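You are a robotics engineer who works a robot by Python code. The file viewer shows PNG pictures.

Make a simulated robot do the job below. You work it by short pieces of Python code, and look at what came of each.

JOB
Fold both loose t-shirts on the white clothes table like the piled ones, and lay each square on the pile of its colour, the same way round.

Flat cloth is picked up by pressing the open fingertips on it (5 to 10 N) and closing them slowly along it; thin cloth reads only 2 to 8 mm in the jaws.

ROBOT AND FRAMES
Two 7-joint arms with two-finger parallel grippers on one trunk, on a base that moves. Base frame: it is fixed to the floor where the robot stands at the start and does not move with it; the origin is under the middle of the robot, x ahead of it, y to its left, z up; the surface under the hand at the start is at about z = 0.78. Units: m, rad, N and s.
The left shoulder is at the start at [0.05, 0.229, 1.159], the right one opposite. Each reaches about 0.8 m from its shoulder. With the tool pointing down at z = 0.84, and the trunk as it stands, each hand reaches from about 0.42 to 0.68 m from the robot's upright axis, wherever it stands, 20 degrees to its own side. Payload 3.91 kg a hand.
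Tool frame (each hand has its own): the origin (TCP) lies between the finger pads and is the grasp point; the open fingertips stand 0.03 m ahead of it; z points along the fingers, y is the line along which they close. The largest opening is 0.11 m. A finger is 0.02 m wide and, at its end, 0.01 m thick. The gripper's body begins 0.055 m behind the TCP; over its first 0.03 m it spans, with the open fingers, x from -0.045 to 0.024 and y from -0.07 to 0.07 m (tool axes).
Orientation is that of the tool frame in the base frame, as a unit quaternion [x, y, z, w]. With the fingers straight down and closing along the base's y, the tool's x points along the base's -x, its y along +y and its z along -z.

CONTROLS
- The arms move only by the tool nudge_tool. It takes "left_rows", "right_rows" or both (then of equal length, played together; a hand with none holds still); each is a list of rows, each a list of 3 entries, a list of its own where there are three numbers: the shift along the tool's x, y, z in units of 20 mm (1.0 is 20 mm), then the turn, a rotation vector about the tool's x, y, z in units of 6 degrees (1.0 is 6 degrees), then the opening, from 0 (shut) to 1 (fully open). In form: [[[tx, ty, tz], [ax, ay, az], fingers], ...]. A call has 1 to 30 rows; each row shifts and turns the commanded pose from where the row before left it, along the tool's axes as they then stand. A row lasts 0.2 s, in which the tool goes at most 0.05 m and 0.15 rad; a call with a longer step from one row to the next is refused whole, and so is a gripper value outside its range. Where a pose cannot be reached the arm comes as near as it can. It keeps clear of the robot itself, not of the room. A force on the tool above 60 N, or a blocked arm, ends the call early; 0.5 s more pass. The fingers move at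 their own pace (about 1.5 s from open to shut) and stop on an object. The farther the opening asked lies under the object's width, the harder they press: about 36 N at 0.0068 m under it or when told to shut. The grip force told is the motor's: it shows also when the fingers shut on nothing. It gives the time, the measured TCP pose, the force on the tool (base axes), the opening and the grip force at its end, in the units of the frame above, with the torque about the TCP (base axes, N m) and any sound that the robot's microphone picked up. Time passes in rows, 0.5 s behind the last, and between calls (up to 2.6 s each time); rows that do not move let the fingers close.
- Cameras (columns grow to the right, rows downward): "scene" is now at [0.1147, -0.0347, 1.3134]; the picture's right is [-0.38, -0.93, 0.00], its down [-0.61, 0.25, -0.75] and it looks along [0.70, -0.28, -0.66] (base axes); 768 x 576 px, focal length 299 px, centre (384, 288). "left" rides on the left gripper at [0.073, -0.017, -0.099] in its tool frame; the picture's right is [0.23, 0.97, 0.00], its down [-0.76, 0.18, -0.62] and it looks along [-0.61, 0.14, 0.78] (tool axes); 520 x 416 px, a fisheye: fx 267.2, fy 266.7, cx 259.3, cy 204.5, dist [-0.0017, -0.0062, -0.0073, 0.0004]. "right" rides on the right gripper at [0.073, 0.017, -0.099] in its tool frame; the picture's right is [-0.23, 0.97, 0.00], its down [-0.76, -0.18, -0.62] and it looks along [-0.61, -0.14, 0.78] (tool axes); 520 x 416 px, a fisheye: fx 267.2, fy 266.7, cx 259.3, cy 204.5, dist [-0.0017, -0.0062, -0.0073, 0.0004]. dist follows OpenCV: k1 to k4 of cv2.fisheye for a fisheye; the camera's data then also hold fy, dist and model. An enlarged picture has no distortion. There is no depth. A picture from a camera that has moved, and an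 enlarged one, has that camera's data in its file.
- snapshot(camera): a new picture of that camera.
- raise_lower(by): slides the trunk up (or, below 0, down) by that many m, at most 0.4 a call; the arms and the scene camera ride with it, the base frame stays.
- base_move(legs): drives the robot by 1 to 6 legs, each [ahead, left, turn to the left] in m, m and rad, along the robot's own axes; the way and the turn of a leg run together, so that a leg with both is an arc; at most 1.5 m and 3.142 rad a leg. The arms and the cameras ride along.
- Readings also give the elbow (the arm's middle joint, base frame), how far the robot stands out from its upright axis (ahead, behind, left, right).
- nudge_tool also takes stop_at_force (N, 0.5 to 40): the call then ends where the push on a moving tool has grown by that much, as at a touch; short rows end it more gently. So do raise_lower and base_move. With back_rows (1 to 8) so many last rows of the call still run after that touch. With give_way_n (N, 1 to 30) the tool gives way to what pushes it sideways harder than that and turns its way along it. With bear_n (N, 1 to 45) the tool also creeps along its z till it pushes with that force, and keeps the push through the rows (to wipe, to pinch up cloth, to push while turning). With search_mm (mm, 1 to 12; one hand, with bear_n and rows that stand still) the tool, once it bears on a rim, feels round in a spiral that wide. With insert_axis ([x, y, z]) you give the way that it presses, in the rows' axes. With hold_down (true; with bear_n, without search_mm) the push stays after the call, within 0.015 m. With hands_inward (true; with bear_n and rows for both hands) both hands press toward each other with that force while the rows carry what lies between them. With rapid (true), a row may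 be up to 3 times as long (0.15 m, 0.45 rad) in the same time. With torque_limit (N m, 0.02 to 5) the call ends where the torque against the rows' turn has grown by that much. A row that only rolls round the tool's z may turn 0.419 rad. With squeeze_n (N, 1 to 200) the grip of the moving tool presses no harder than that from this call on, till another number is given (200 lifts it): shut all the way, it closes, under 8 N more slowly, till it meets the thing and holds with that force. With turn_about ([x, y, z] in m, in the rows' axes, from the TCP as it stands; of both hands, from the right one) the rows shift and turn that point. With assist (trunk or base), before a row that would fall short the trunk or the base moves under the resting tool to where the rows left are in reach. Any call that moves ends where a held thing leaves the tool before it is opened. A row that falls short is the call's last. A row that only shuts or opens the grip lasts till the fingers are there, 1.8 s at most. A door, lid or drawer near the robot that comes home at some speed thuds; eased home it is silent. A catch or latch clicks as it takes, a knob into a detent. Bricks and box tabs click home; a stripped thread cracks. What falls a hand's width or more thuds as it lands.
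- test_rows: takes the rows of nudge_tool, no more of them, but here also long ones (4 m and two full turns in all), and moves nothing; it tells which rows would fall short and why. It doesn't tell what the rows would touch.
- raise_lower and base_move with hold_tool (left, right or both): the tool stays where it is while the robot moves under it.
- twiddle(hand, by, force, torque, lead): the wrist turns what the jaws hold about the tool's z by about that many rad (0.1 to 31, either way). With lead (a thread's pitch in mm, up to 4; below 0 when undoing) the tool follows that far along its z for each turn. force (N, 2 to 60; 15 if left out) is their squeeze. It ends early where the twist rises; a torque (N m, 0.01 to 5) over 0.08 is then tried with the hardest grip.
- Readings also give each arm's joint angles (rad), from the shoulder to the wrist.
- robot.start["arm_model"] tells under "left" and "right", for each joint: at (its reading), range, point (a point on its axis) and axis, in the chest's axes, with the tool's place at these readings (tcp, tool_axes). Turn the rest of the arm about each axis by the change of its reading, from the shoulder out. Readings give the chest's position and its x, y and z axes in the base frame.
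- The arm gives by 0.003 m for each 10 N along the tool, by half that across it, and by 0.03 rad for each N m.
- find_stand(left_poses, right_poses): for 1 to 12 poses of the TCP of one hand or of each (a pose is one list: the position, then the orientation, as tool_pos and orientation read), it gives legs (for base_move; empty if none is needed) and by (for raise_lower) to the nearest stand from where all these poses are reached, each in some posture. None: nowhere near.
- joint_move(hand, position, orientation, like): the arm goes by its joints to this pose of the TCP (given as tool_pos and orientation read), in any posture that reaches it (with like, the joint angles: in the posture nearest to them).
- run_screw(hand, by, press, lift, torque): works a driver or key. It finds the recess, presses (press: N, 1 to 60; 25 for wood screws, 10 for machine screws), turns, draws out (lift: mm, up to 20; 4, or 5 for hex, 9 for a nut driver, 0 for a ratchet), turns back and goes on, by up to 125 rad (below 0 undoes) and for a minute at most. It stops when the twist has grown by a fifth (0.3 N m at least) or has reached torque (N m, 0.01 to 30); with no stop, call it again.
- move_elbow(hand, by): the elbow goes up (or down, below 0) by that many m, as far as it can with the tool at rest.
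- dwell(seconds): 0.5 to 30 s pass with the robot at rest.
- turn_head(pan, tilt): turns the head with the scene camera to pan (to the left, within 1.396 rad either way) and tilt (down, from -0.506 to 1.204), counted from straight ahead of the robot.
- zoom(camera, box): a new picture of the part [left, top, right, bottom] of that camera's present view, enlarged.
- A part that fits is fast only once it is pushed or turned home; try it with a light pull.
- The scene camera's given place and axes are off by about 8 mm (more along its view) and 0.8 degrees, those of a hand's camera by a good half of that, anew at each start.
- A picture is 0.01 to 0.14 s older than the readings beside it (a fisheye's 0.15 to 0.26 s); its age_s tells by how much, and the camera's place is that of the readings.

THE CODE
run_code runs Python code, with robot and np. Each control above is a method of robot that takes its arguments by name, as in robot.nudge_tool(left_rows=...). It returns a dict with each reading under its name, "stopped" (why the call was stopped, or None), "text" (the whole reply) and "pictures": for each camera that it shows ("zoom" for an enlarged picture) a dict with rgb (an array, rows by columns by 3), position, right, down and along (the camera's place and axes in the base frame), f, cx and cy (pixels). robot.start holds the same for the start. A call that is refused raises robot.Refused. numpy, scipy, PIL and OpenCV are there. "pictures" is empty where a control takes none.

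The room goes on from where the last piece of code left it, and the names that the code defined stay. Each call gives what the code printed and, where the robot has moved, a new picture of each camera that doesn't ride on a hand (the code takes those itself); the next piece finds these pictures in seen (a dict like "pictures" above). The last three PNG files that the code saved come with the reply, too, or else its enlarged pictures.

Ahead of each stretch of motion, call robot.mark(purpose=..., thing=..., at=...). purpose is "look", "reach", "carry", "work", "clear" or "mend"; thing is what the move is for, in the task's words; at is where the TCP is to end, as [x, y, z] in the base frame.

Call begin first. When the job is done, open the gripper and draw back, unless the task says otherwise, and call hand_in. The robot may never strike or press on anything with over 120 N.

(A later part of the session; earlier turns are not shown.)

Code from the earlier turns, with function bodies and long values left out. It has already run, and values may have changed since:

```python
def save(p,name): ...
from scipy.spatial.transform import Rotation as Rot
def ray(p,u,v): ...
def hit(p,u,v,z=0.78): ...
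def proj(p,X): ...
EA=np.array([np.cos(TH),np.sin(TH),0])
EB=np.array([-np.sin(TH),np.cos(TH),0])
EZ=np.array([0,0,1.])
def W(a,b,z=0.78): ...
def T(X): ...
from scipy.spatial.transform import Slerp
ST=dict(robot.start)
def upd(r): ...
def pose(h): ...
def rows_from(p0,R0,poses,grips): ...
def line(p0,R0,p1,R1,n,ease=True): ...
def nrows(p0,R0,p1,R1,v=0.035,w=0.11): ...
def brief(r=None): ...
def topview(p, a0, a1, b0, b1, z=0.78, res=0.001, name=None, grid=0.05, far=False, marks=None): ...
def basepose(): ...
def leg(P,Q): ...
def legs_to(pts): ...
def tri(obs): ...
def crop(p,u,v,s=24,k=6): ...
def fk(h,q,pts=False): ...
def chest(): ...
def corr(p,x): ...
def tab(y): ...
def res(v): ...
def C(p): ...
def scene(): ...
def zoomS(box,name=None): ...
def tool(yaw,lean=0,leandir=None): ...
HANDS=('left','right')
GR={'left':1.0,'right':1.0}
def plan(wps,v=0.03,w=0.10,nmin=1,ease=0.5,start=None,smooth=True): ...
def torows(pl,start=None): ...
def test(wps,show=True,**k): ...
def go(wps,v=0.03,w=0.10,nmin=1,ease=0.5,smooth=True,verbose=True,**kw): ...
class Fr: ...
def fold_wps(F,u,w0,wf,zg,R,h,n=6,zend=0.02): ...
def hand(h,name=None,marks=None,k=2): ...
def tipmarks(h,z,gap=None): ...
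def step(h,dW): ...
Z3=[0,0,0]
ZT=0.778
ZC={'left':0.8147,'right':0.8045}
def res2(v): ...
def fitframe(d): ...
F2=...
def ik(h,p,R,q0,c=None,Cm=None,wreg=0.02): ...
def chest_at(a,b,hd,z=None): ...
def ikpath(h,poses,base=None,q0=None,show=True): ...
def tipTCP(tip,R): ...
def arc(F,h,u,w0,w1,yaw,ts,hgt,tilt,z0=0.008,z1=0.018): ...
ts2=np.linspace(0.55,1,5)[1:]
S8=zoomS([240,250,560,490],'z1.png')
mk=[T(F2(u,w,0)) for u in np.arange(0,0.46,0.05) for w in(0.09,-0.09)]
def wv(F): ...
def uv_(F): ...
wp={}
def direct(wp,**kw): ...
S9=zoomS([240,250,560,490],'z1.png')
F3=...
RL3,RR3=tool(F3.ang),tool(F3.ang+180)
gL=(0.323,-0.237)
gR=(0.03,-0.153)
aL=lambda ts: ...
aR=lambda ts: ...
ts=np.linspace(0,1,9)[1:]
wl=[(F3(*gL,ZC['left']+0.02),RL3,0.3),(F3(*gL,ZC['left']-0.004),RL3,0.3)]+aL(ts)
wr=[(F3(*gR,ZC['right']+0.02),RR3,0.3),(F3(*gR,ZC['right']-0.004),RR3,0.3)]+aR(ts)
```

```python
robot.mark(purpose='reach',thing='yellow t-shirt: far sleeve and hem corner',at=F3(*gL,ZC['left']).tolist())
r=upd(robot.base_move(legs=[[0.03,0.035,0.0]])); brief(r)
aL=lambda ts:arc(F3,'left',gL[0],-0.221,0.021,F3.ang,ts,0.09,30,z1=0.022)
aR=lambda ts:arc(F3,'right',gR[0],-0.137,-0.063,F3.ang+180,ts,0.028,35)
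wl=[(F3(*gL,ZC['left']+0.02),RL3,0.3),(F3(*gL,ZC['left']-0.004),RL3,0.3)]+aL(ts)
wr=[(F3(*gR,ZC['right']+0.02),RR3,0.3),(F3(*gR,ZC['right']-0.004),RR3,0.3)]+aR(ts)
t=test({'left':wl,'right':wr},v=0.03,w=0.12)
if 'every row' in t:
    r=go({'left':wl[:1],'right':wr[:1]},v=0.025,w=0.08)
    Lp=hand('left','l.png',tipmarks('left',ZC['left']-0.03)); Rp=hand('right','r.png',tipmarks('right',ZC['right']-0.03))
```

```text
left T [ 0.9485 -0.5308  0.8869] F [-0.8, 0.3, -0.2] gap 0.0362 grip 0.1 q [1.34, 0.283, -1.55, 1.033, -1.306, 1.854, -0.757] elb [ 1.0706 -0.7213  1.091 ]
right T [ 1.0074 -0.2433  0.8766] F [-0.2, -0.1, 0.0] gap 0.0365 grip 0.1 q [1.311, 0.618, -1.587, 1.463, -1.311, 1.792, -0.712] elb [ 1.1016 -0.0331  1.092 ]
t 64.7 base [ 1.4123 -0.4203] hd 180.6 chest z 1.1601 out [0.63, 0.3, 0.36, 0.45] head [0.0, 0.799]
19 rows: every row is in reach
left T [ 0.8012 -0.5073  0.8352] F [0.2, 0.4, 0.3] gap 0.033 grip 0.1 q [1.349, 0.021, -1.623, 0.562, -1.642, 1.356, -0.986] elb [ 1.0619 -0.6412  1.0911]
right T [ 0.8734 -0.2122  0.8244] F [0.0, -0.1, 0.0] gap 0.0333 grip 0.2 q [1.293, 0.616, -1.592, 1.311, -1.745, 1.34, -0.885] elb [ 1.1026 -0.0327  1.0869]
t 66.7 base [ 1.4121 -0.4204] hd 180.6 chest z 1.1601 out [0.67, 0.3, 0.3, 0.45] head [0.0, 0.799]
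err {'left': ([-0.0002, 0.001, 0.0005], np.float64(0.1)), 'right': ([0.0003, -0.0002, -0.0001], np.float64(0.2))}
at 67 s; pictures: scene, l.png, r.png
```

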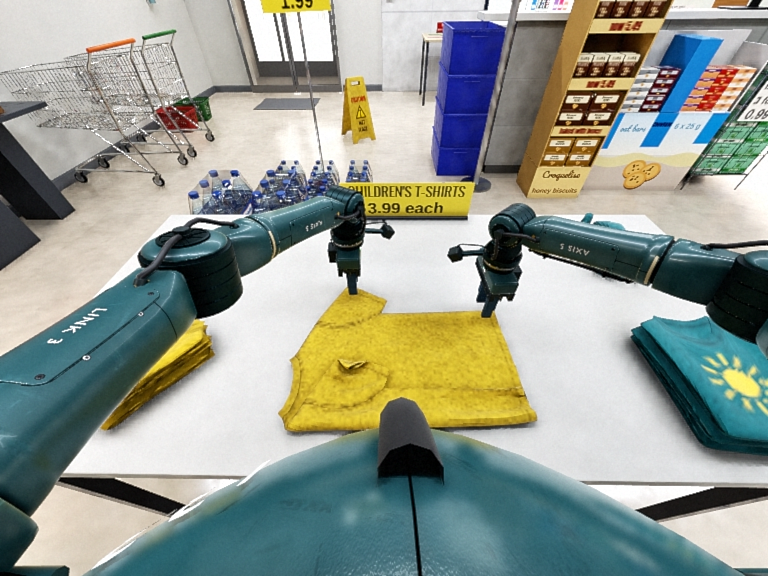

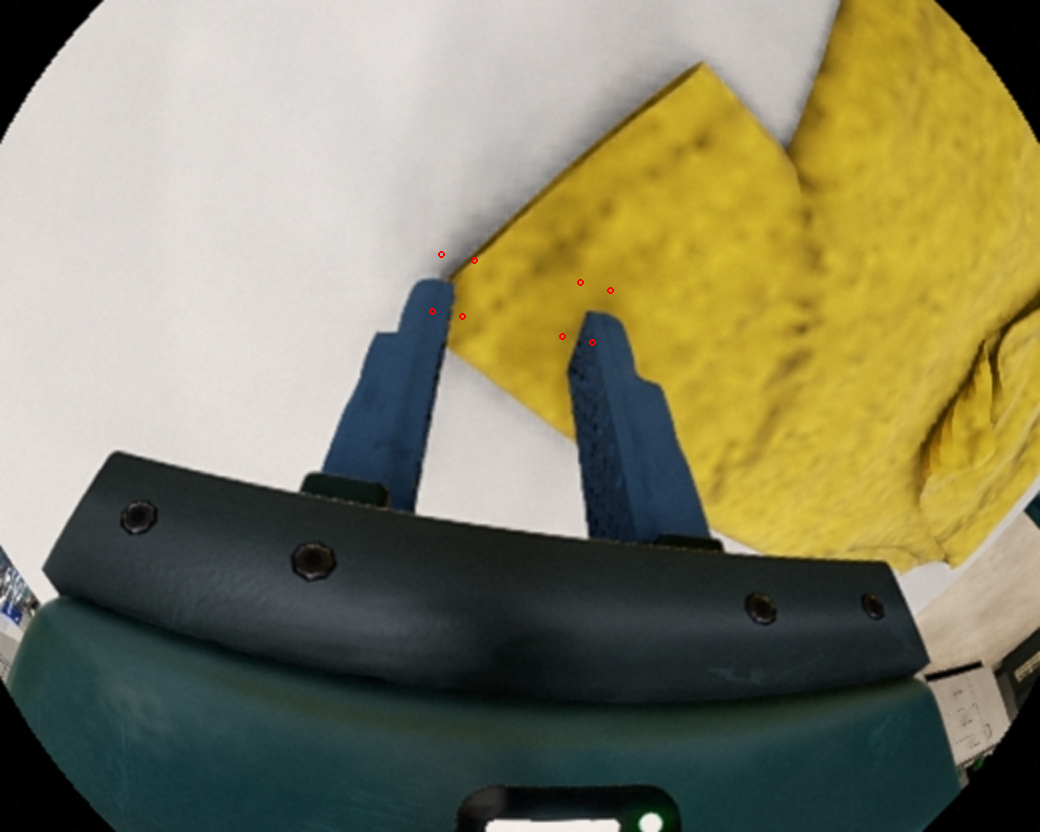

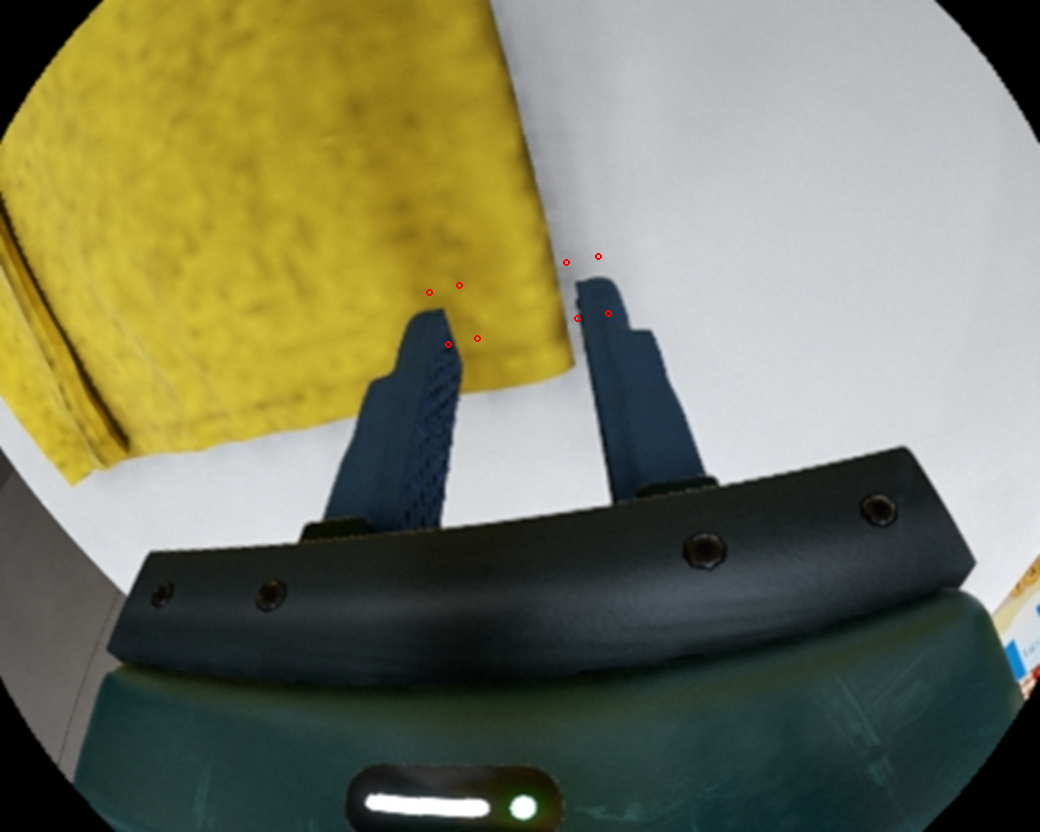

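```python
def pinch(hs,g0,down=0.014,shift=None,bear=7,still=5,steps=None):
    rows={}
    seq=steps or [g for g in np.arange(g0-0.06,0.11,-0.06)]+[0.0,0.0]
    for h in hs:
        d=pose(h)[1].apply([0,0,down])+(shift[h] if shift and h in shift else 0)
        rows[h+'_rows']=[[step(h,d/2),Z3,g0]]*2+[[Z3,Z3,g0]]*still+[[Z3,Z3,float(g)] for g in seq]
    r=upd(robot.nudge_tool(**rows,bear_n=bear))
    for h in hs: GR[h]=0
    brief(r); return r
r=pinch(HANDS,0.3,shift={'left':-wv(F3)*0.003},still=6)
Lp=hand('left','l.png'); Rp=hand('right','r.png'); S10=zoomS([250,255,570,495],'z1.png')
```

```text
left T [ 0.7983 -0.5079  0.8143] F [0.5, 0.0, 7.0] gap 0.0029 grip 11.9 q [1.311, -0.04, -1.623, 0.428, -1.642, 1.312, -1.061] elb [ 1.0658 -0.6227  1.08  ]
right T [ 0.8735 -0.2127  0.8038] F [0.8, -0.9, 7.1] gap 0.0035 grip 36.5 q [1.257, 0.599, -1.599, 1.272, -1.761, 1.299, -0.902] elb [ 1.1034 -0.0378  1.0771]
t 78.6 base [ 1.4121 -0.4204] hd 180.6 chest z 1.1602 out [0.67, 0.3, 0.3, 0.45] head [0.0, 0.799]
at 79 s; pictures: scene, l.png, r.png, z1.png
```

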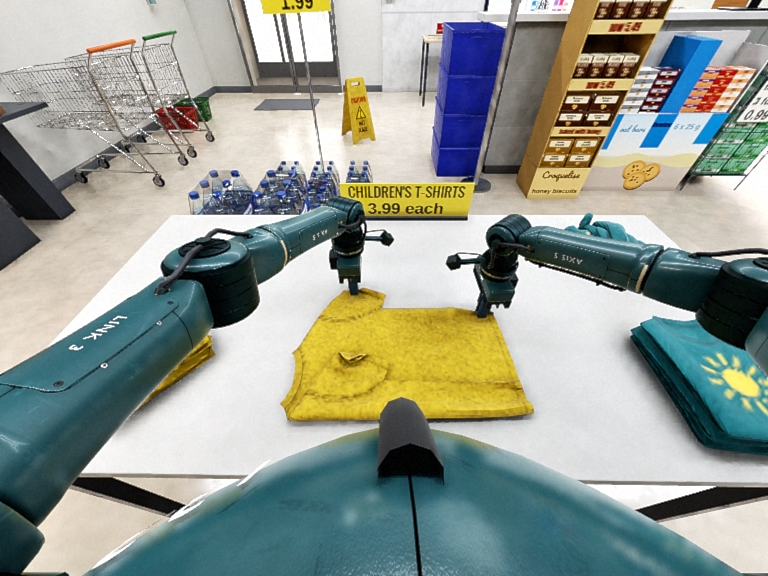

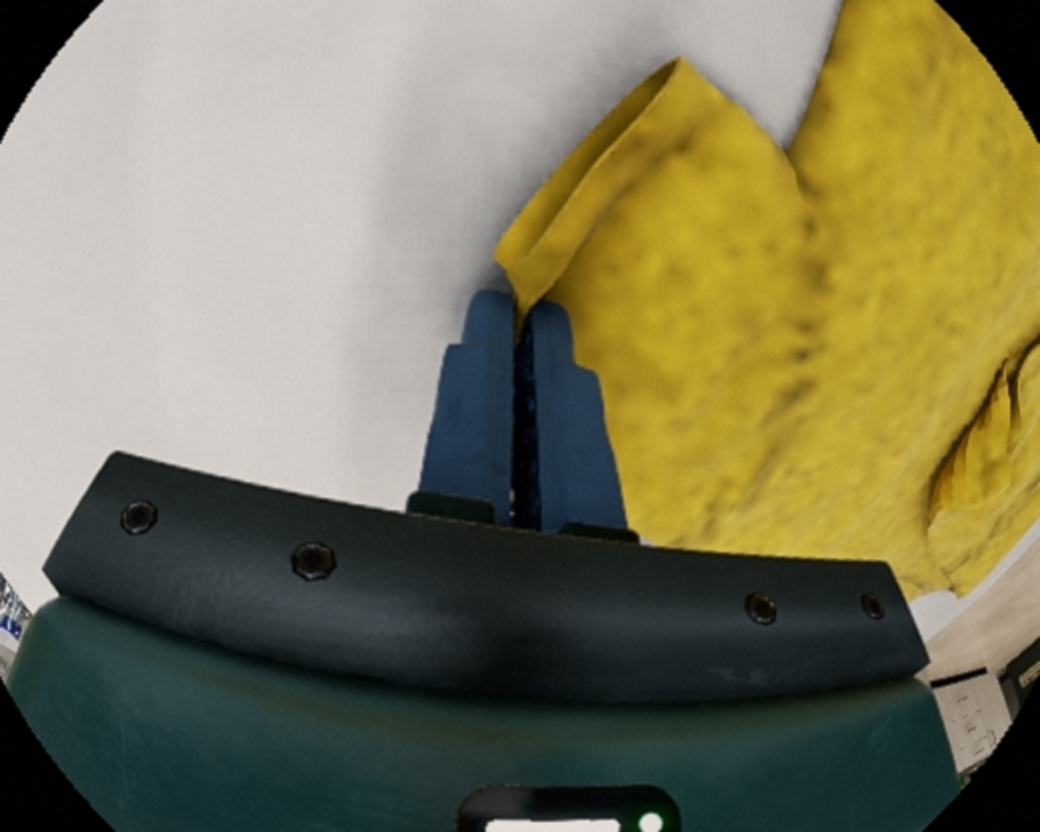

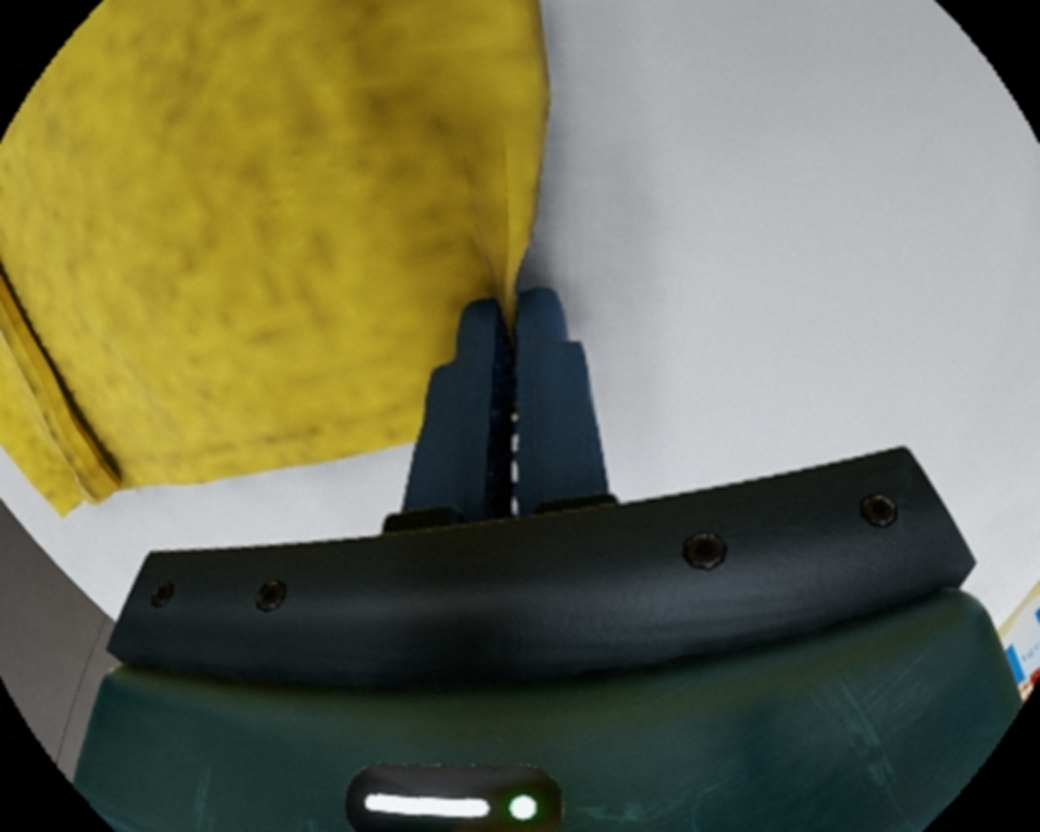

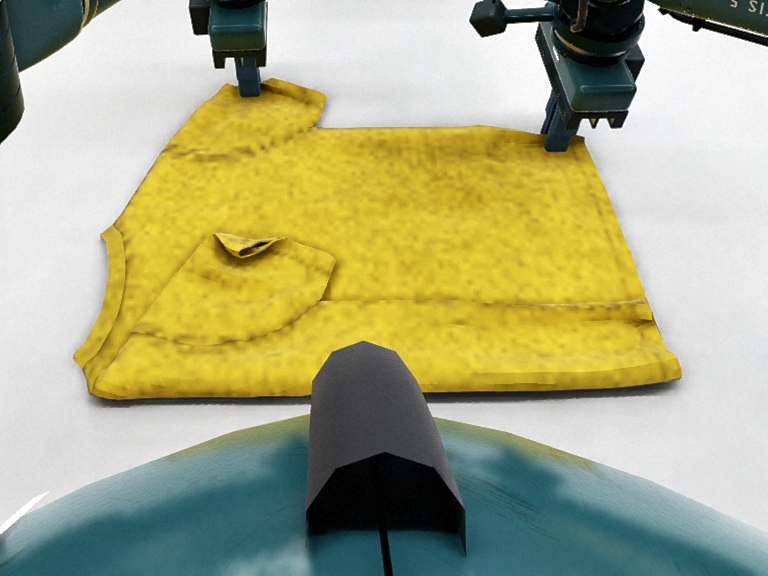

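```python
Fx=fitframe({n:T(hit(S10,*uv,ZT+0.004)) for n,uv in dict(apF=(321,127),neckF=(100,236),neckN=(73,356)).items()})
ne=[F3.inv(T(hit(S10,*uv,ZT+0.006))) for uv in[(95,398),(300,394),(670,379)]]; print('near edge in F3',ne)
F4=Fr(F3.o-F3.w*0.0135,F3.ang)
G={h:F4.inv(T(pose(h)[0])) for h in HANDS}; print(G,[F4.inv(T(hit(S10,*uv,ZT+0.004))) for uv in[(321,127),(100,236),(73,356)]])
SUM=0.200
aL=lambda ts:arc(F4,'left',G['left'][0],G['left'][1],-SUM-G['left'][1],F4.ang,ts,0.09,30,z0=0.010,z1=0.026)
aR=lambda ts:arc(F4,'right',G['right'][0],G['right'][1],-SUM-G['right'][1]+0.002,F4.ang+180,ts,0.028,35,z0=0.010,z1=0.021)
t=test({'left':aL(ts),'right':aR(ts)},v=0.03,w=0.12)
if 'every row' in t:
    robot.mark(purpose='work',thing='yellow t-shirt: fold the far side in',at=aL(ts)[-1][0].tolist())
    r=go({'left':aL(ts),'right':aR(ts)},v=0.019,w=0.06)
    S11=zoomS([250,255,570,495],'z1.png')
    mk=[T(F4(u,w,0)) for u in np.arange(0,0.46,0.05) for w in(0.086,-0.092)]
    topview(S11,0.80,1.2,-0.70,-0.12,z=ZT+0.008,res=0.0007,name='t1.png',far=True,marks=mk)
    Rp=hand('right','r.png')
```

```text
frame [ 1.0142 -0.1741] -88.4 {'apF': [-0.001, -0.001], 'neckF': [0.001, 0.0], 'neckN': [-0.0, 0.001]}
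near edge in F3 [array([0.4258, 0.0692]), array([0.2767, 0.0716]), array([0.0044, 0.0704])]
{'left': array([ 0.3225, -0.2265]), 'right': array([ 0.0307, -0.1391])} [array([ 0.2533, -0.1706]), array([ 0.4478, -0.055 ]), array([0.4491, 0.05  ])]
13 rows: every row is in reach
left T [ 1.0661 -0.4962  0.8345] F [1.0, -0.4, -0.4] gap 0.0026 grip 10.9 q [1.325, 0.447, -1.976, 2.227, -2.557, 1.527, 0.424] elb [ 1.0892 -0.7716  1.0819]
right T [ 0.9709 -0.2085  0.8175] F [-0.3, -0.1, 0.0] gap 0.0032 grip 36.6 q [1.08, 0.998, -1.684, 2.107, -2.717, 1.107, -0.154] elb [1.1948 0.0547 1.071 ]
t 83.0 base [ 1.4121 -0.4204] hd 180.6 chest z 1.1604 out [0.47, 0.3, 0.41, 0.54] head [0.0, 0.799]
err {'left': ([0.0001, 0.0006, -0.0022], np.float64(0.4)), 'right': ([0.0, 0.0002, -0.0026], np.float64(0.5))}
at 83 s; pictures: scene, z1.png, t1.png, r.png
```

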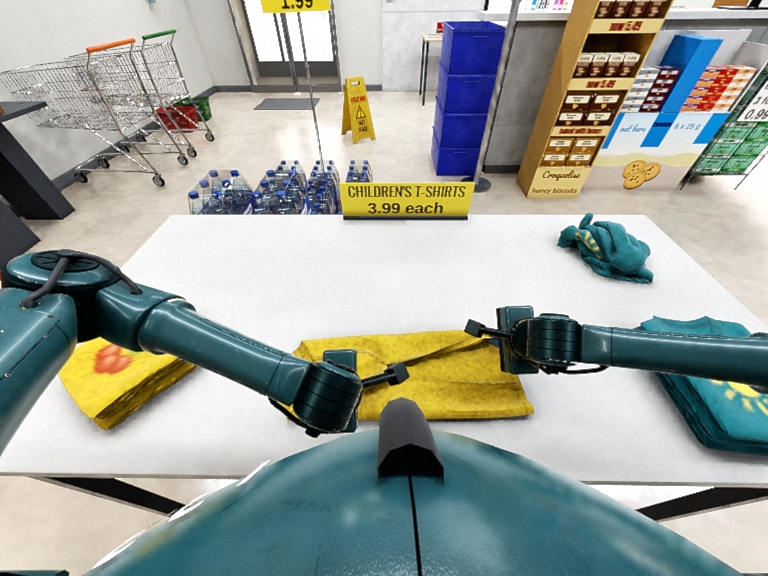

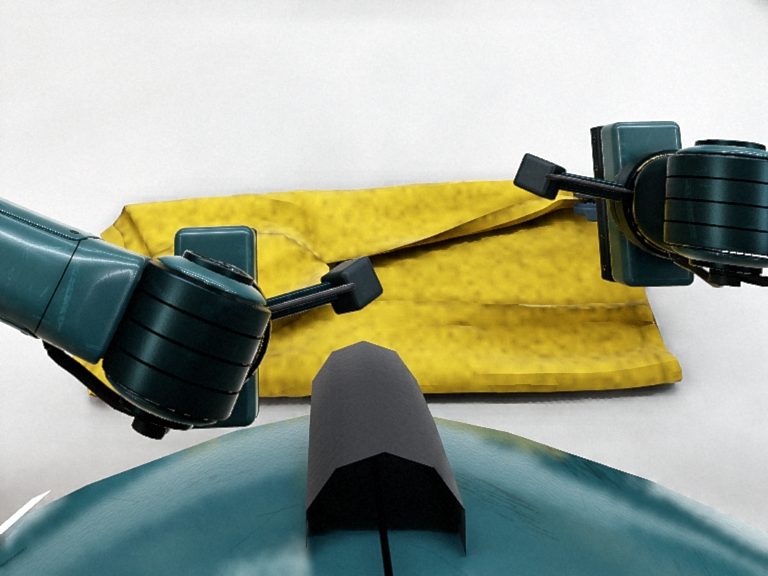

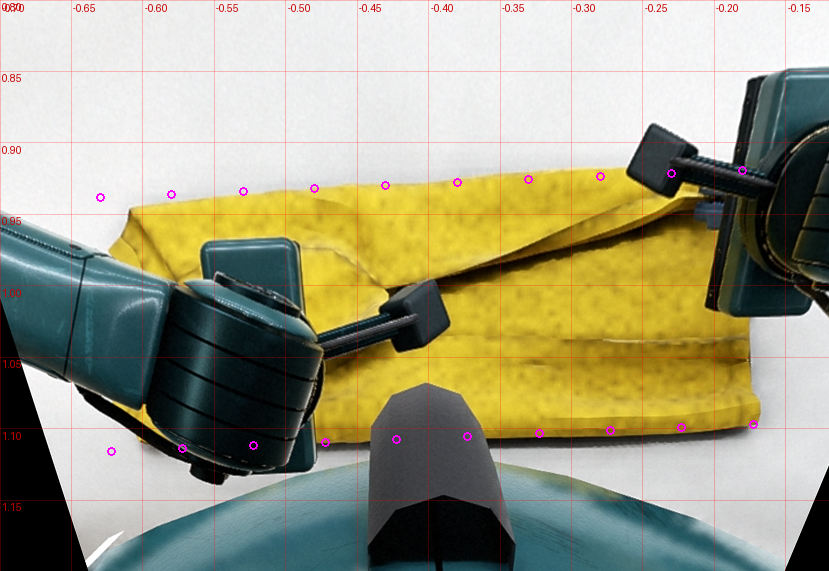

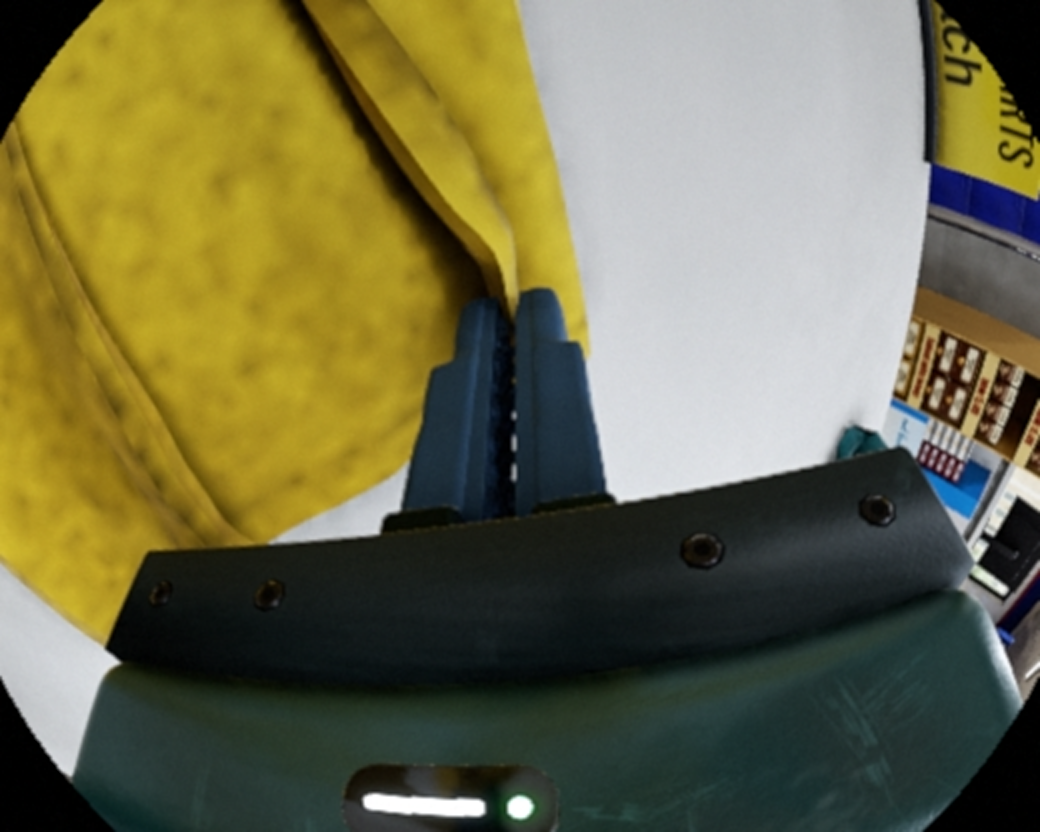

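```python
robot.mark(purpose='clear',thing='yellow t-shirt: far side',at=F4(0.32,0.07,0.90).tolist())
def release_wp(h,dv,out=0.06,gend=0.36):
    p,R=pose(h); zt=R.apply([0,0,1]); p1=p+dv
    return [(p+dv/2,R,0),(p1,R,0),(p1+EZ*0.003,R,0.14),(p1+EZ*0.006-zt*0.002,R,0.28),(p1+EZ*0.008-zt*0.008,R,0.38),(p1+EZ*0.008-zt*0.022,R,0.38),(p1+EZ*0.012-zt*(0.011+out/2),R,gend),(p1+EZ*0.02-zt*out,R,gend)]
r=direct({'left':release_wp('left',-wv(F4)*0.003),'right':release_wp('right',wv(F4)*0.013)})
S12=zoomS([250,255,570,495],'z1.png')
Lp=hand('left','l.png');Rp=hand('right','r.png')
```

```text
left T [ 1.0929 -0.4954  0.9068] F [0.8, -0.6, -0.1] gap 0.0384 grip 0.1 q [1.422, 0.443, -1.838, 2.412, -2.368, 1.693, 0.468] elb [ 1.081  -0.7692  1.1128]
right T [ 1.0174 -0.2075  0.8872] F [-0.1, -0.2, -0.1] gap 0.0394 grip 0.1 q [1.182, 1.126, -1.653, 2.389, -2.615, 1.272, -0.147] elb [1.2165 0.0768 1.1022]
t 85.4 base [ 1.4121 -0.4204] hd 180.6 chest z 1.1607 out [0.44, 0.3, 0.41, 0.56] head [0.0, 0.799]
at 85 s; pictures: scene, z1.png, l.png, r.png
```

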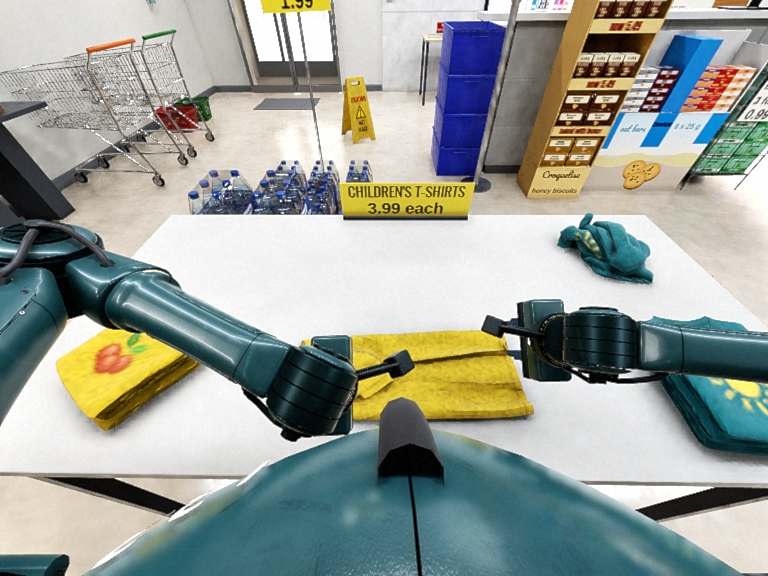

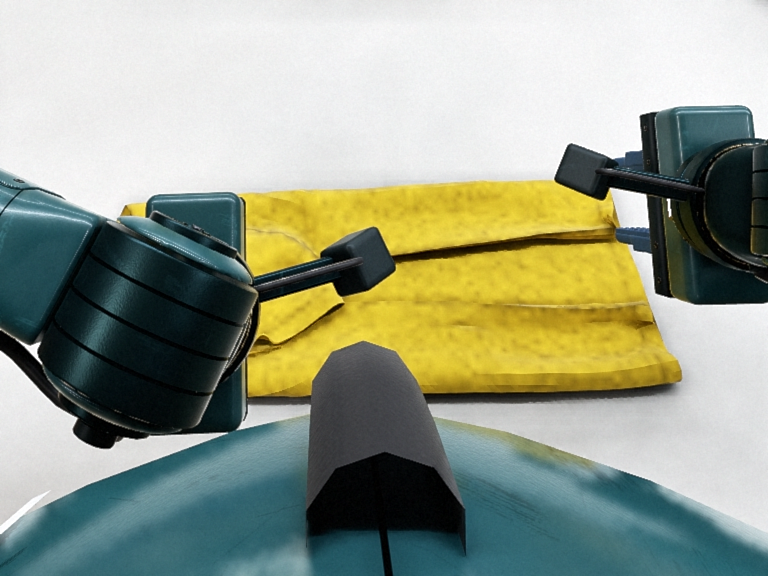

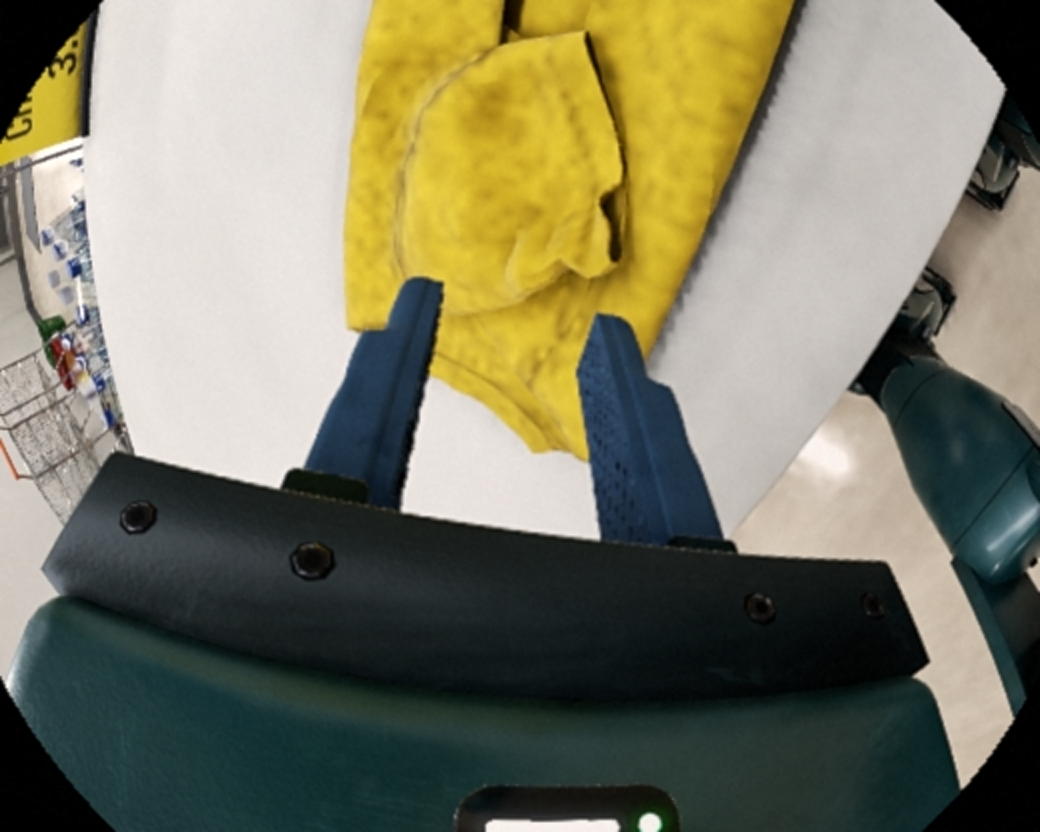

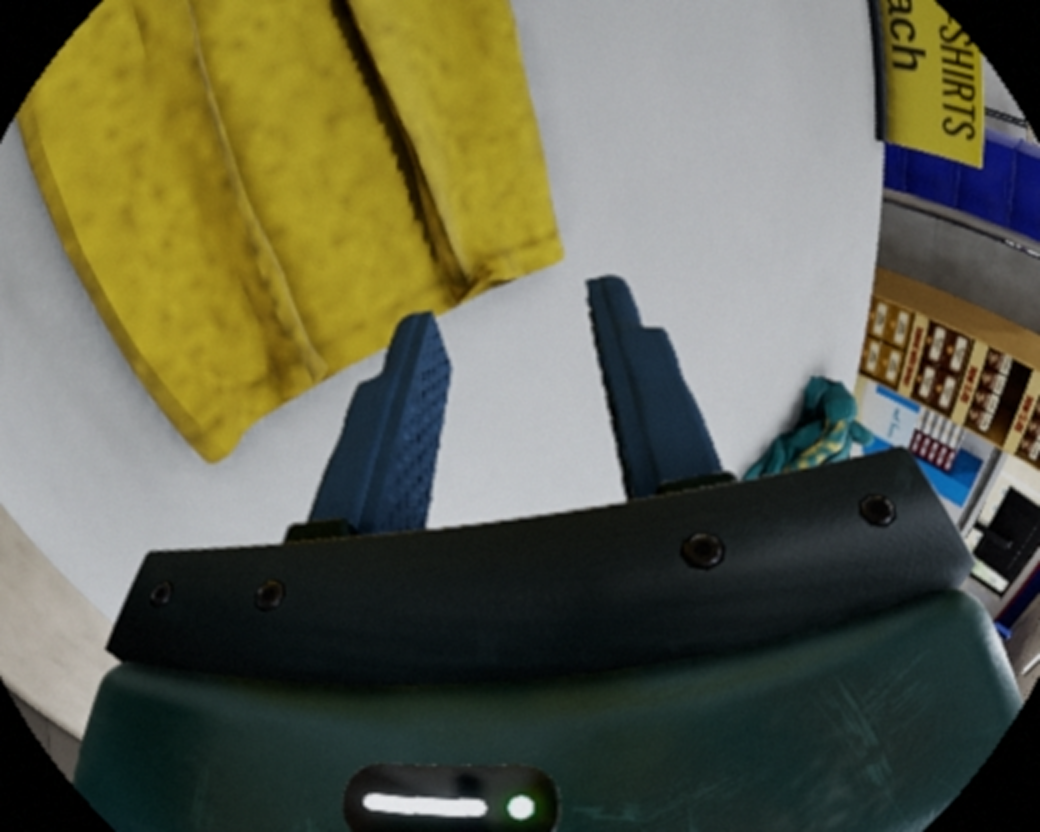

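```python
mk=[T(F4(u,w,0)) for u in np.arange(0,0.46,0.05) for w in(0.086,-0.092)]
a=topview(Lp,0.88,1.16,-0.68,-0.40,z=ZC['left']-0.03+0.008,res=0.0006,name='t1.png',far=True,marks=mk)
a=topview(Rp,0.88,1.16,-0.40,-0.12,z=ZC['right']-0.03+0.008,res=0.0006,name='t2.png',far=True,marks=mk)
def pairR(ang,yaw,side,lean,tilt):
    """ang: direction of travel (deg, table). side=+1: hand on the left of travel direction. lean: wrist outward; tilt: wrist leads."""
    u=EA*np.cos(np.radians(ang))+EB*np.sin(np.radians(ang)); w=np.cross(EZ,u)
    return Rot.from_rotvec(w*np.radians(tilt))*Rot.from_rotvec(-u*side*np.radians(lean))*tool(yaw)
Rt=pairR(F4.ang,182,1,10,30); print(T(Rt.apply([0,0,-1])))
def capsules(h,q,c,Cm):
    p,R,P=fk(h,q,True); f=lambda x:c+Cm@x
    cs=[(f(P[1]),f(P[3]),0.06),(f(P[3]),f(P[5]),0.045),(f(P[5]),f(P[5]),0.06),(f(P[5]),f(p+R@[0,0,-0.1]),0.045)]
    for x in(-0.025,0.004): cs.append((f(p+R@[x,-0.05,-0.075]),f(p+R@[x,0.05,-0.075]),0.022))
    cs.append((f(p+R@[0.03,0,-0.13]),f(p+R@[0.08,-0.017 if h=='left' else 0.017,-0.11]),0.022)); cs.append((f(p+R@[0,0,0.02]),f(p+R@[0,0,-0.06]),0.015))
    return cs
def segd(a,b,c,d):
    t=np.linspace(0,1,12)[:,None]; A=a+(b-a)*t; B=c+(d-c)*t; return np.linalg.norm(A[:,None]-B[None],axis=2).min()
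def clearance(qL,qR,c,Cm):
    return min((segd(a,b,e,g)-r-s,i,j) for i,(a,b,r) in enumerate(capsules('left',qL,c,Cm)) for j,(e,g,s) in enumerate(capsules('right',qR,c,Cm)))
def sim(seq,q=None):
    q=q or {h:np.array(ST[h+'_joint angles']) for h in HANDS}; q=dict(q); prev=None
    for name,B,ps in seq:
        c,Cm=chest_at(*B); s=name+': '
        for h in HANDS:
            if h not in ps: continue
            p0,R0=fk(h,q[h]); p0=c+Cm@p0; R0=Rot.from_matrix(Cm@R0)
            for p,R in line(p0,R0,ps[h][0],ps[h][1],4,False): q[h],e,a=ik(h,p,R,q[h],c,Cm)
            s+='%s e%.3f/%.0f %s '%(h[0],e,a,np.round(q[h],2))
        print(s,'clr',np.round(clearance(q['left'],q['right'],c,Cm),3))
    return q
F5=Fr(F4.o-F4.w*0.003,F4.ang)
def pair(F,u,z,tilt,yawL,yawR,lean=10,hw=0.058,ang=None):
    out={}
    for h,sg,yw in(('left',-1,yawL),('right',1,yawR)):
        R=pairR(F.ang,F.ang+yw,sg,lean,tilt); out[h]=(tipTCP(F(u,sg*hw,ZC[h]-0.03+z),R),R)
    return out
for yl,yr in((90,-90),(90,90),(-90,-90)):
    print(yl,yr)
    B1=(1.47,-0.455,142);B2=(1.47,-0.76,142)
    sim([('hem',B1,pair(F5,0.018,0.0,0,yl,yr)),('up',B1,pair(F5,0.10,0.11,5,yl,yr)),('end',B2,pair(F5,0.39,0.03,30,yl,yr)),('g2',B2,pair(F5,0.41,0.0,0,yl,yr))])
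```

```text
[ 0.1939 -0.4848  0.8529]
90 -90
hem: l e0.000/0 [ 1.18  0.23 -1.3   0.81 -1.8   1.49  1.24] r e0.000/0 [ 1.37  0.13 -1.86  1.36 -1.81  1.08 -2.51]  clr [0.06 4.   4.  ]
up: l e0.000/0 [ 1.22  0.65 -1.19  1.44 -1.68  1.63  1.44] r e0.000/0 [ 1.57 -0.03 -1.77  1.53 -1.75  1.33 -2.26]  clr [0.06 4.   4.  ]
end: l e0.000/0 [ 0.88  0.81 -1.1   1.6  -1.72  1.06  1.26] r e0.000/0 [ 1.5  -0.28 -2.06  1.4  -1.99  1.46 -2.07]  clr [0.06 4.   4.  ]
g2: l e0.000/0 [ 1.08  0.56 -1.28  1.31 -1.8   1.51  1.4 ] r e0.000/0 [ 1.38 -0.01 -1.9   1.45 -1.88  1.11 -2.26]  clr [0.06 4.   4.  ]
90 90
hem: l e0.000/0 [ 1.18  0.23 -1.3   0.81 -1.8   1.49  1.24] r e0.000/0 [ 1.03  0.14 -1.38  1.36 -2.19  1.4   0.47]  clr [0.02 3.   6.  ]
up: l e0.000/0 [ 1.22  0.65 -1.19  1.44 -1.68  1.63  1.44] r e0.000/0 [ 1.18 -0.03 -1.34  1.53 -2.17  1.71  0.73]  clr [0.02 3.   6.  ]
end: l e0.000/0 [ 0.88  0.81 -1.1   1.6  -1.72  1.06  1.26] r e0.000/0 [ 1.14 -0.17 -1.69  1.4  -2.45  1.77  0.85]  clr [0.019 3.    6.   ]
g2: l e0.000/0 [ 1.08  0.56 -1.28  1.31 -1.8   1.51  1.4 ] r e0.000/0 [ 1.01  0.03 -1.47  1.46 -2.24  1.45  0.7 ]  clr [0.02 3.   6.  ]
-90 -90
hem: l e0.000/0 [ 1.31  0.24 -1.63  0.81 -1.5   1.36 -1.89] r e0.000/0 [ 1.37  0.13 -1.86  1.36 -1.81  1.08 -2.51]  clr [0.023 6.    3.   ]
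up: l e0.000/0 [ 1.46  0.68 -1.56  1.44 -1.46  1.43 -1.7 ] r e0.000/0 [ 1.57 -0.03 -1.77  1.53 -1.75  1.33 -2.26]  clr [0.024 6.    3.   ]
end: l e0.000/0 [ 1.17  0.87 -1.51  1.6  -1.54  0.85 -1.87] r e0.000/0 [ 1.5  -0.28 -2.06  1.4  -1.99  1.46 -2.07]  clr [0.024 6.    3.   ]
g2: l e0.000/0 [ 1.3   0.58 -1.66  1.31 -1.55  1.31 -1.72] r e0.000/0 [ 1.38 -0.01 -1.9   1.45 -1.88  1.11 -2.26]  clr [0.023 6.    3.   ]
at 85 s; pictures: t1.png, t2.png
```

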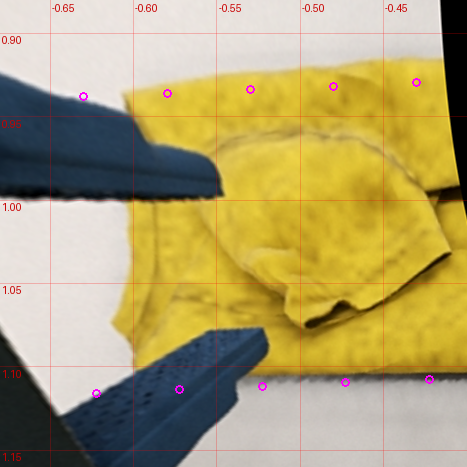

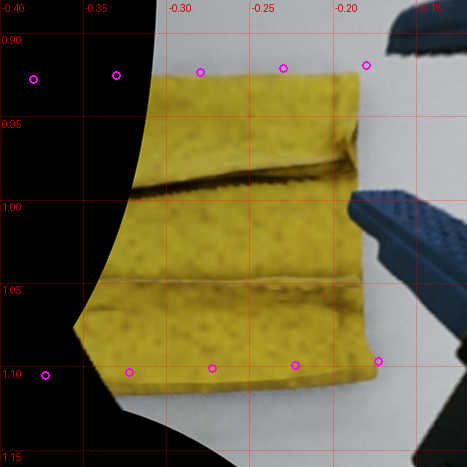

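```python
# yellow pile frame: origin at the middle of the fold edge, u toward the collar
pa,pb=np.array([1.127,-0.897]),np.array([1.022,-1.04]); pc,pd=np.array([0.972,-0.788]),np.array([0.866,-0.935])
d=(pc+pd)/2-(pa+pb)/2; FY=Fr((pa+pb)/2,np.degrees(np.arctan2(d[1],d[0]))); print(FY.o,FY.ang,np.linalg.norm(d),FY.inv([0.879,-0.881]),FY.inv([0.935,-0.801]))
def pair2(F,u,z,tilt,yawL,yawR,lean=7,hw=0.055):
    out={}
    for h,sg,yw in(('left',1,yawL),('right',-1,yawR)):
        R=pairR(F.ang,F.ang+yw,sg,lean,tilt); out[h]=(tipTCP(F(u,sg*hw,ZC[h]-0.03+z),R),R)
    return out
B1=(1.46,-0.44,142);B2=(1.46,-0.78,142)
for B3 in[(1.43,-0.82,170),(1.42,-0.86,160),(1.42,-0.75,180)]:
    print(B3)
    sim([('hem',B1,pair(F5,0.018,0.0,0,90,-90,7)),('end',B2,pair(F5,0.39,0.03,30,90,-90,7)),('g2',B2,pair(F5,0.41,0.0,0,90,-90,7)),('lift',B2,pair(F5,0.30,0.28,0,90,-90,7)),
     ('over',B3,pair2(FY,0.0,0.28,-10,-90,90)),('mid',B3,pair2(FY,0.10,0.2,10,-90,90)),('laid',B3,pair2(FY,0.18,0.09,28,-90,90))])
```

```text
[ 1.0745 -0.9685] 145.46802717209397 0.18875711907104323 [0.2107 0.0387] [ 0.2099 -0.0589]
(1.43, -0.82, 170)
hem: l e0.000/0 [ 1.15  0.32 -1.31  1.02 -1.85  1.49  1.36] r e0.000/0 [ 1.36  0.1  -1.85  1.37 -1.8   1.15 -2.5 ]  clr [0.049 4.    4.   ]
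end: l e0.000/0 [ 0.9   0.77 -1.13  1.63 -1.83  1.04  1.38] r e0.000/0 [ 1.47 -0.22 -2.02  1.42 -2.    1.51 -2.11]  clr [0.048 4.    4.   ]
g2: l e0.000/0 [ 1.09  0.51 -1.3   1.32 -1.86  1.5   1.47] r e0.000/0 [ 1.35  0.04 -1.85  1.46 -1.86  1.18 -2.34]  clr [0.049 4.    4.   ]
lift: l e0.000/0 [ 1.64  0.1  -1.18  0.78 -1.68  1.92  1.4 ] r e0.000/0 [ 1.79  0.28 -1.52  1.47 -1.43  1.6  -2.64]  clr [0.049 4.    4.   ]
over: l e0.000/0 [ 1.35  1.24 -0.86  2.22 -1.3   1.8   2.15] r e0.000/0 [ 1.92 -0.22 -1.47  1.65 -1.44  1.6  -2.41]  clr [0.043 4.    4.   ]
mid: l e0.000/0 [ 1.34  0.77 -1.13  1.69 -1.51  1.96  2.08] r e0.000/0 [ 1.61  0.03 -1.52  1.48 -1.41  1.45 -2.83]  clr [0.043 4.    4.   ]
laid: l e0.000/0 [ 1.33  0.28 -1.37  0.81 -1.65  1.98  1.72] r e0.026/13 [ 1.24  0.1  -1.36  1.25 -1.57  1.46 -2.97]  clr [0.051 4.    4.   ]
(1.42, -0.86, 160)
hem: l e0.000/0 [ 1.15  0.32 -1.31  1.02 -1.85  1.49  1.36] r e0.000/0 [ 1.36  0.1  -1.85  1.37 -1.8   1.15 -2.5 ]  clr [0.049 4.    4.   ]
end: l e0.000/0 [ 0.9   0.77 -1.13  1.63 -1.83  1.04  1.38] r e0.000/0 [ 1.47 -0.22 -2.02  1.42 -2.    1.51 -2.11]  clr [0.048 4.    4.   ]
g2: l e0.000/0 [ 1.09  0.51 -1.3   1.32 -1.86  1.5   1.47] r e0.000/0 [ 1.35  0.04 -1.85  1.46 -1.86  1.18 -2.34]  clr [0.049 4.    4.   ]
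lift: l e0.000/0 [ 1.64  0.1  -1.18  0.78 -1.68  1.92  1.4 ] r e0.000/0 [ 1.79  0.28 -1.52  1.47 -1.43  1.6  -2.64]  clr [0.049 4.    4.   ]
over: l e0.000/0 [ 1.38  1.43 -0.85  2.38 -1.22  1.74  2.31] r e0.000/0 [ 1.92 -0.25 -1.44  1.69 -1.45  1.58 -2.51]  clr [0.043 4.    4.   ]
mid: l e0.000/0 [ 1.31  0.96 -1.12  1.87 -1.43  1.91  2.26] r e0.000/0 [ 1.61 -0.06 -1.52  1.43 -1.39  1.47 -2.96]  clr [0.043 4.    4.   ]
laid: l e0.000/0 [ 1.26  0.53 -1.31  1.11 -1.57  1.96  1.95] r e0.035/17 [ 1.28  0.   -1.43  1.24 -1.57  1.45 -2.97]  clr [0.054 4.    4.   ]
(1.42, -0.75, 180)
hem: l e0.000/0 [ 1.15  0.32 -1.31  1.02 -1.85  1.49  1.36] r e0.000/0 [ 1.36  0.1  -1.85  1.37 -1.8   1.15 -2.5 ]  clr [0.049 4.    4.   ]
end: l e0.000/0 [ 0.9   0.77 -1.13  1.63 -1.83  1.04  1.38] r e0.000/0 [ 1.47 -0.22 -2.02  1.42 -2.    1.51 -2.11]  clr [0.048 4.    4.   ]
g2: l e0.000/0 [ 1.09  0.51 -1.3   1.32 -1.86  1.5   1.47] r e0.000/0 [ 1.35  0.04 -1.85  1.46 -1.86  1.18 -2.34]  clr [0.049 4.    4.   ]
lift: l e0.000/0 [ 1.64  0.1  -1.18  0.78 -1.68  1.92  1.4 ] r e0.000/0 [ 1.79  0.28 -1.52  1.47 -1.43  1.6  -2.64]  clr [0.049 4.    4.   ]
over: l e0.000/0 [ 1.34  1.17 -0.88  2.09 -1.34  1.83  1.9 ] r e0.000/0 [ 1.93 -0.28 -1.49  1.52 -1.44  1.62 -2.31]  clr [0.043 4.    4.   ]
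mid: l e0.000/0 [ 1.39  0.69 -1.18  1.58 -1.54  1.98  1.88] r e0.000/0 [ 1.62  0.04 -1.53  1.5  -1.43  1.42 -2.64]  clr [0.043 4.    4.   ]
laid: l e0.000/0 [ 1.37  0.14 -1.43  0.64 -1.7   1.97  1.51] r e0.011/6 [ 1.2   0.14 -1.3   1.24 -1.57  1.46 -2.97]  clr [0.046 4.    4.   ]
at 85 s; pictures: none, as the robot has not moved
```

```python
B3=(1.43,-0.82,170)
sim([('hem',B1,pair(F5,0.018,0.0,0,90,90,11,0.06)),('end',B2,pair(F5,0.39,0.03,30,90,90,11,0.06)),('g2',B2,pair(F5,0.41,0.0,0,90,90,11,0.06)),('lift',B2,pair(F5,0.30,0.28,0,90,90,11,0.06)),
     ('over',B3,pair2(FY,0.0,0.28,-10,-90,-90,11,0.06)),('mid',B3,pair2(FY,0.10,0.2,10,-90,-90,11,0.06)),('laid',B3,pair2(FY,0.18,0.09,25,-90,-90,11,0.06))])
robot.mark(purpose='reach',thing='yellow t-shirt: both hem corners',at=F5(0.018,0,0.81).tolist())
lg=legs_to([B1]); print(lg)
r=upd(robot.base_move(legs=lg)); brief(r)
```

```text
hem: l e0.000/0 [ 1.16  0.3  -1.3   0.93 -1.78  1.5   1.29] r e0.000/0 [ 1.01  0.16 -1.38  1.45 -2.23  1.41  0.53]  clr [0.029 4.    6.   ]
end: l e0.000/0 [ 0.91  0.75 -1.11  1.56 -1.73  1.07  1.27] r e0.000/0 [ 1.09 -0.08 -1.64  1.5  -2.53  1.79  0.81]  clr [0.028 3.    6.   ]
g2: l e0.000/0 [ 1.1   0.5  -1.29  1.25 -1.78  1.51  1.4 ] r e0.000/0 [ 0.97  0.1  -1.41  1.54 -2.29  1.47  0.66]  clr [0.029 4.    6.   ]
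lift: l e0.000/0 [ 1.66  0.08 -1.19  0.68 -1.63  1.93  1.34] r e0.000/0 [ 1.43  0.22 -1.02  1.56 -1.84  1.91  0.51]  clr [0.029 4.    6.   ]
over: l e0.000/0 [ 1.35  1.28 -0.88  2.18 -1.25  1.75  2.08] r e0.000/0 [ 1.5  -0.27 -1.19  1.74 -1.85  1.97  0.73]  clr [0.028 3.    6.   ]
mid: l e0.000/0 [ 1.35  0.8  -1.14  1.65 -1.45  1.93  2.04] r e0.000/0 [ 1.26  0.01 -1.14  1.57 -1.8   1.75  0.33]  clr [0.029 4.    6.   ]
laid: l e0.000/0 [ 1.32  0.34 -1.34  0.85 -1.61  1.94  1.72] r e0.000/0 [ 1.11  0.04 -1.11  1.1  -1.72  1.61 -0.15]  clr [0.029 4.    6.   ]
[[-0.052611422273903724, 0.0032333982050501225, -0.6736796295748952]]
left T [ 1.1647 -0.3008  0.9061] F [0.7, -1.1, -0.3] gap 0.0384 grip 0.0 q [1.422, 0.442, -1.838, 2.41, -2.368, 1.693, 0.468] elb [ 0.9864 -0.5091  1.1131]
right T [ 1.2842 -0.0285  0.8866] F [-0.5, 0.0, -0.1] gap 0.0394 grip 0.0 q [1.18, 1.127, -1.653, 2.389, -2.616, 1.271, -0.147] elb [1.6166 0.0711 1.1019]
t 87.8 base [ 1.46   -0.4433] hd 142.4 chest z 1.1604 out [0.44, 0.3, 0.41, 0.56] head [0.0, 0.799]
at 88 s; pictures: scene
```

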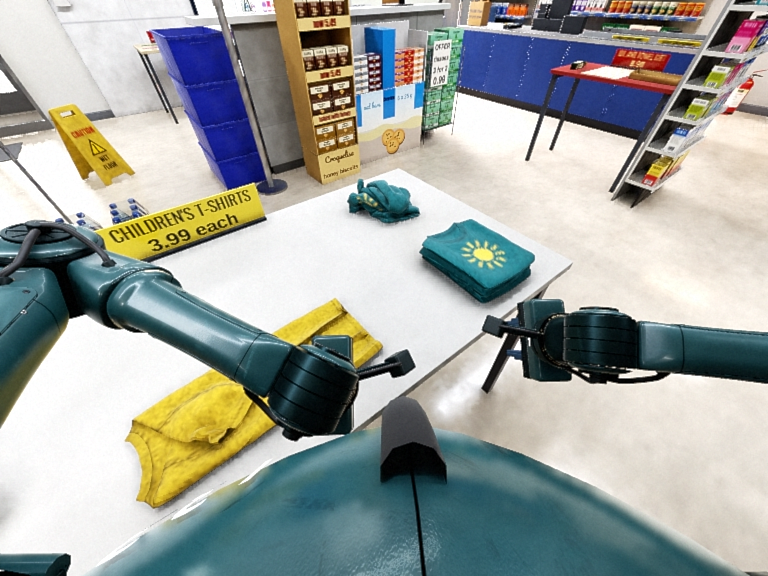

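```python
S13=zoomS([110,280,410,505],'z1.png')
topview(S13,0.86,1.18,-0.68,-0.12,z=ZT+0.008,res=0.0007,name='t1.png',far=True,marks=[T(F5(u,w,0)) for u in np.arange(0,0.46,0.05) for w in(0.09,-0.09)])
def chk(wps,v=0.04,w=0.2):
    pl=plan(wps,v,w); q={h:np.array(ST[h+'_joint angles']) for h in HANDS}; c,Cm=chest(); out=[];er=0
    for i in range(len(next(iter(pl.values()))[1])):
        for h in pl: q[h],e,a=ik(h,*pl[h][0][i],q[h],c,Cm); er=max(er,e)
        out.append(clearance(q['left'],q['right'],c,Cm)[0])
    print('clearance',np.round(out,2),'ikerr',round(er,4),{h:np.round(q[h],2).tolist() for h in q})
P1=pair(F5,0.018,0.025,0,90,90,11,0.06); P0=pair(F5,0.018,0.06,0,90,90,11,0.06)
pl,Rl=pose('left'); pr,Rr=pose('right')
mid=lambda a,b,t:(a[0]+(b[0]-a[0])*t,Slerp([0,1],Rot.concatenate([a[1],b[1]]))(t))
wp={'left':[mid((pl,Rl),P0['left'],0.8)+(0.33,),P1['left']+(0.33,)],'right':[mid((pr,Rr),P0['right'],0.55)+(0.33,),P1['right']+(0.33,)]}
chk(wp); test(wp)
```

```text
clearance [0.09 0.09 0.09 0.1  0.1  0.09 0.08 0.06 0.06 0.06 0.05 0.04 0.03] ikerr 0.0 {'left': [1.2, 0.31, -1.3, 0.96, -1.76, 1.54, 1.31], 'right': [1.07, 0.18, -1.39, 1.5, -2.17, 1.44, 0.57]}
10 rows: every row is in reach
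at 88 s; pictures: scene, z1.png, t1.png
```

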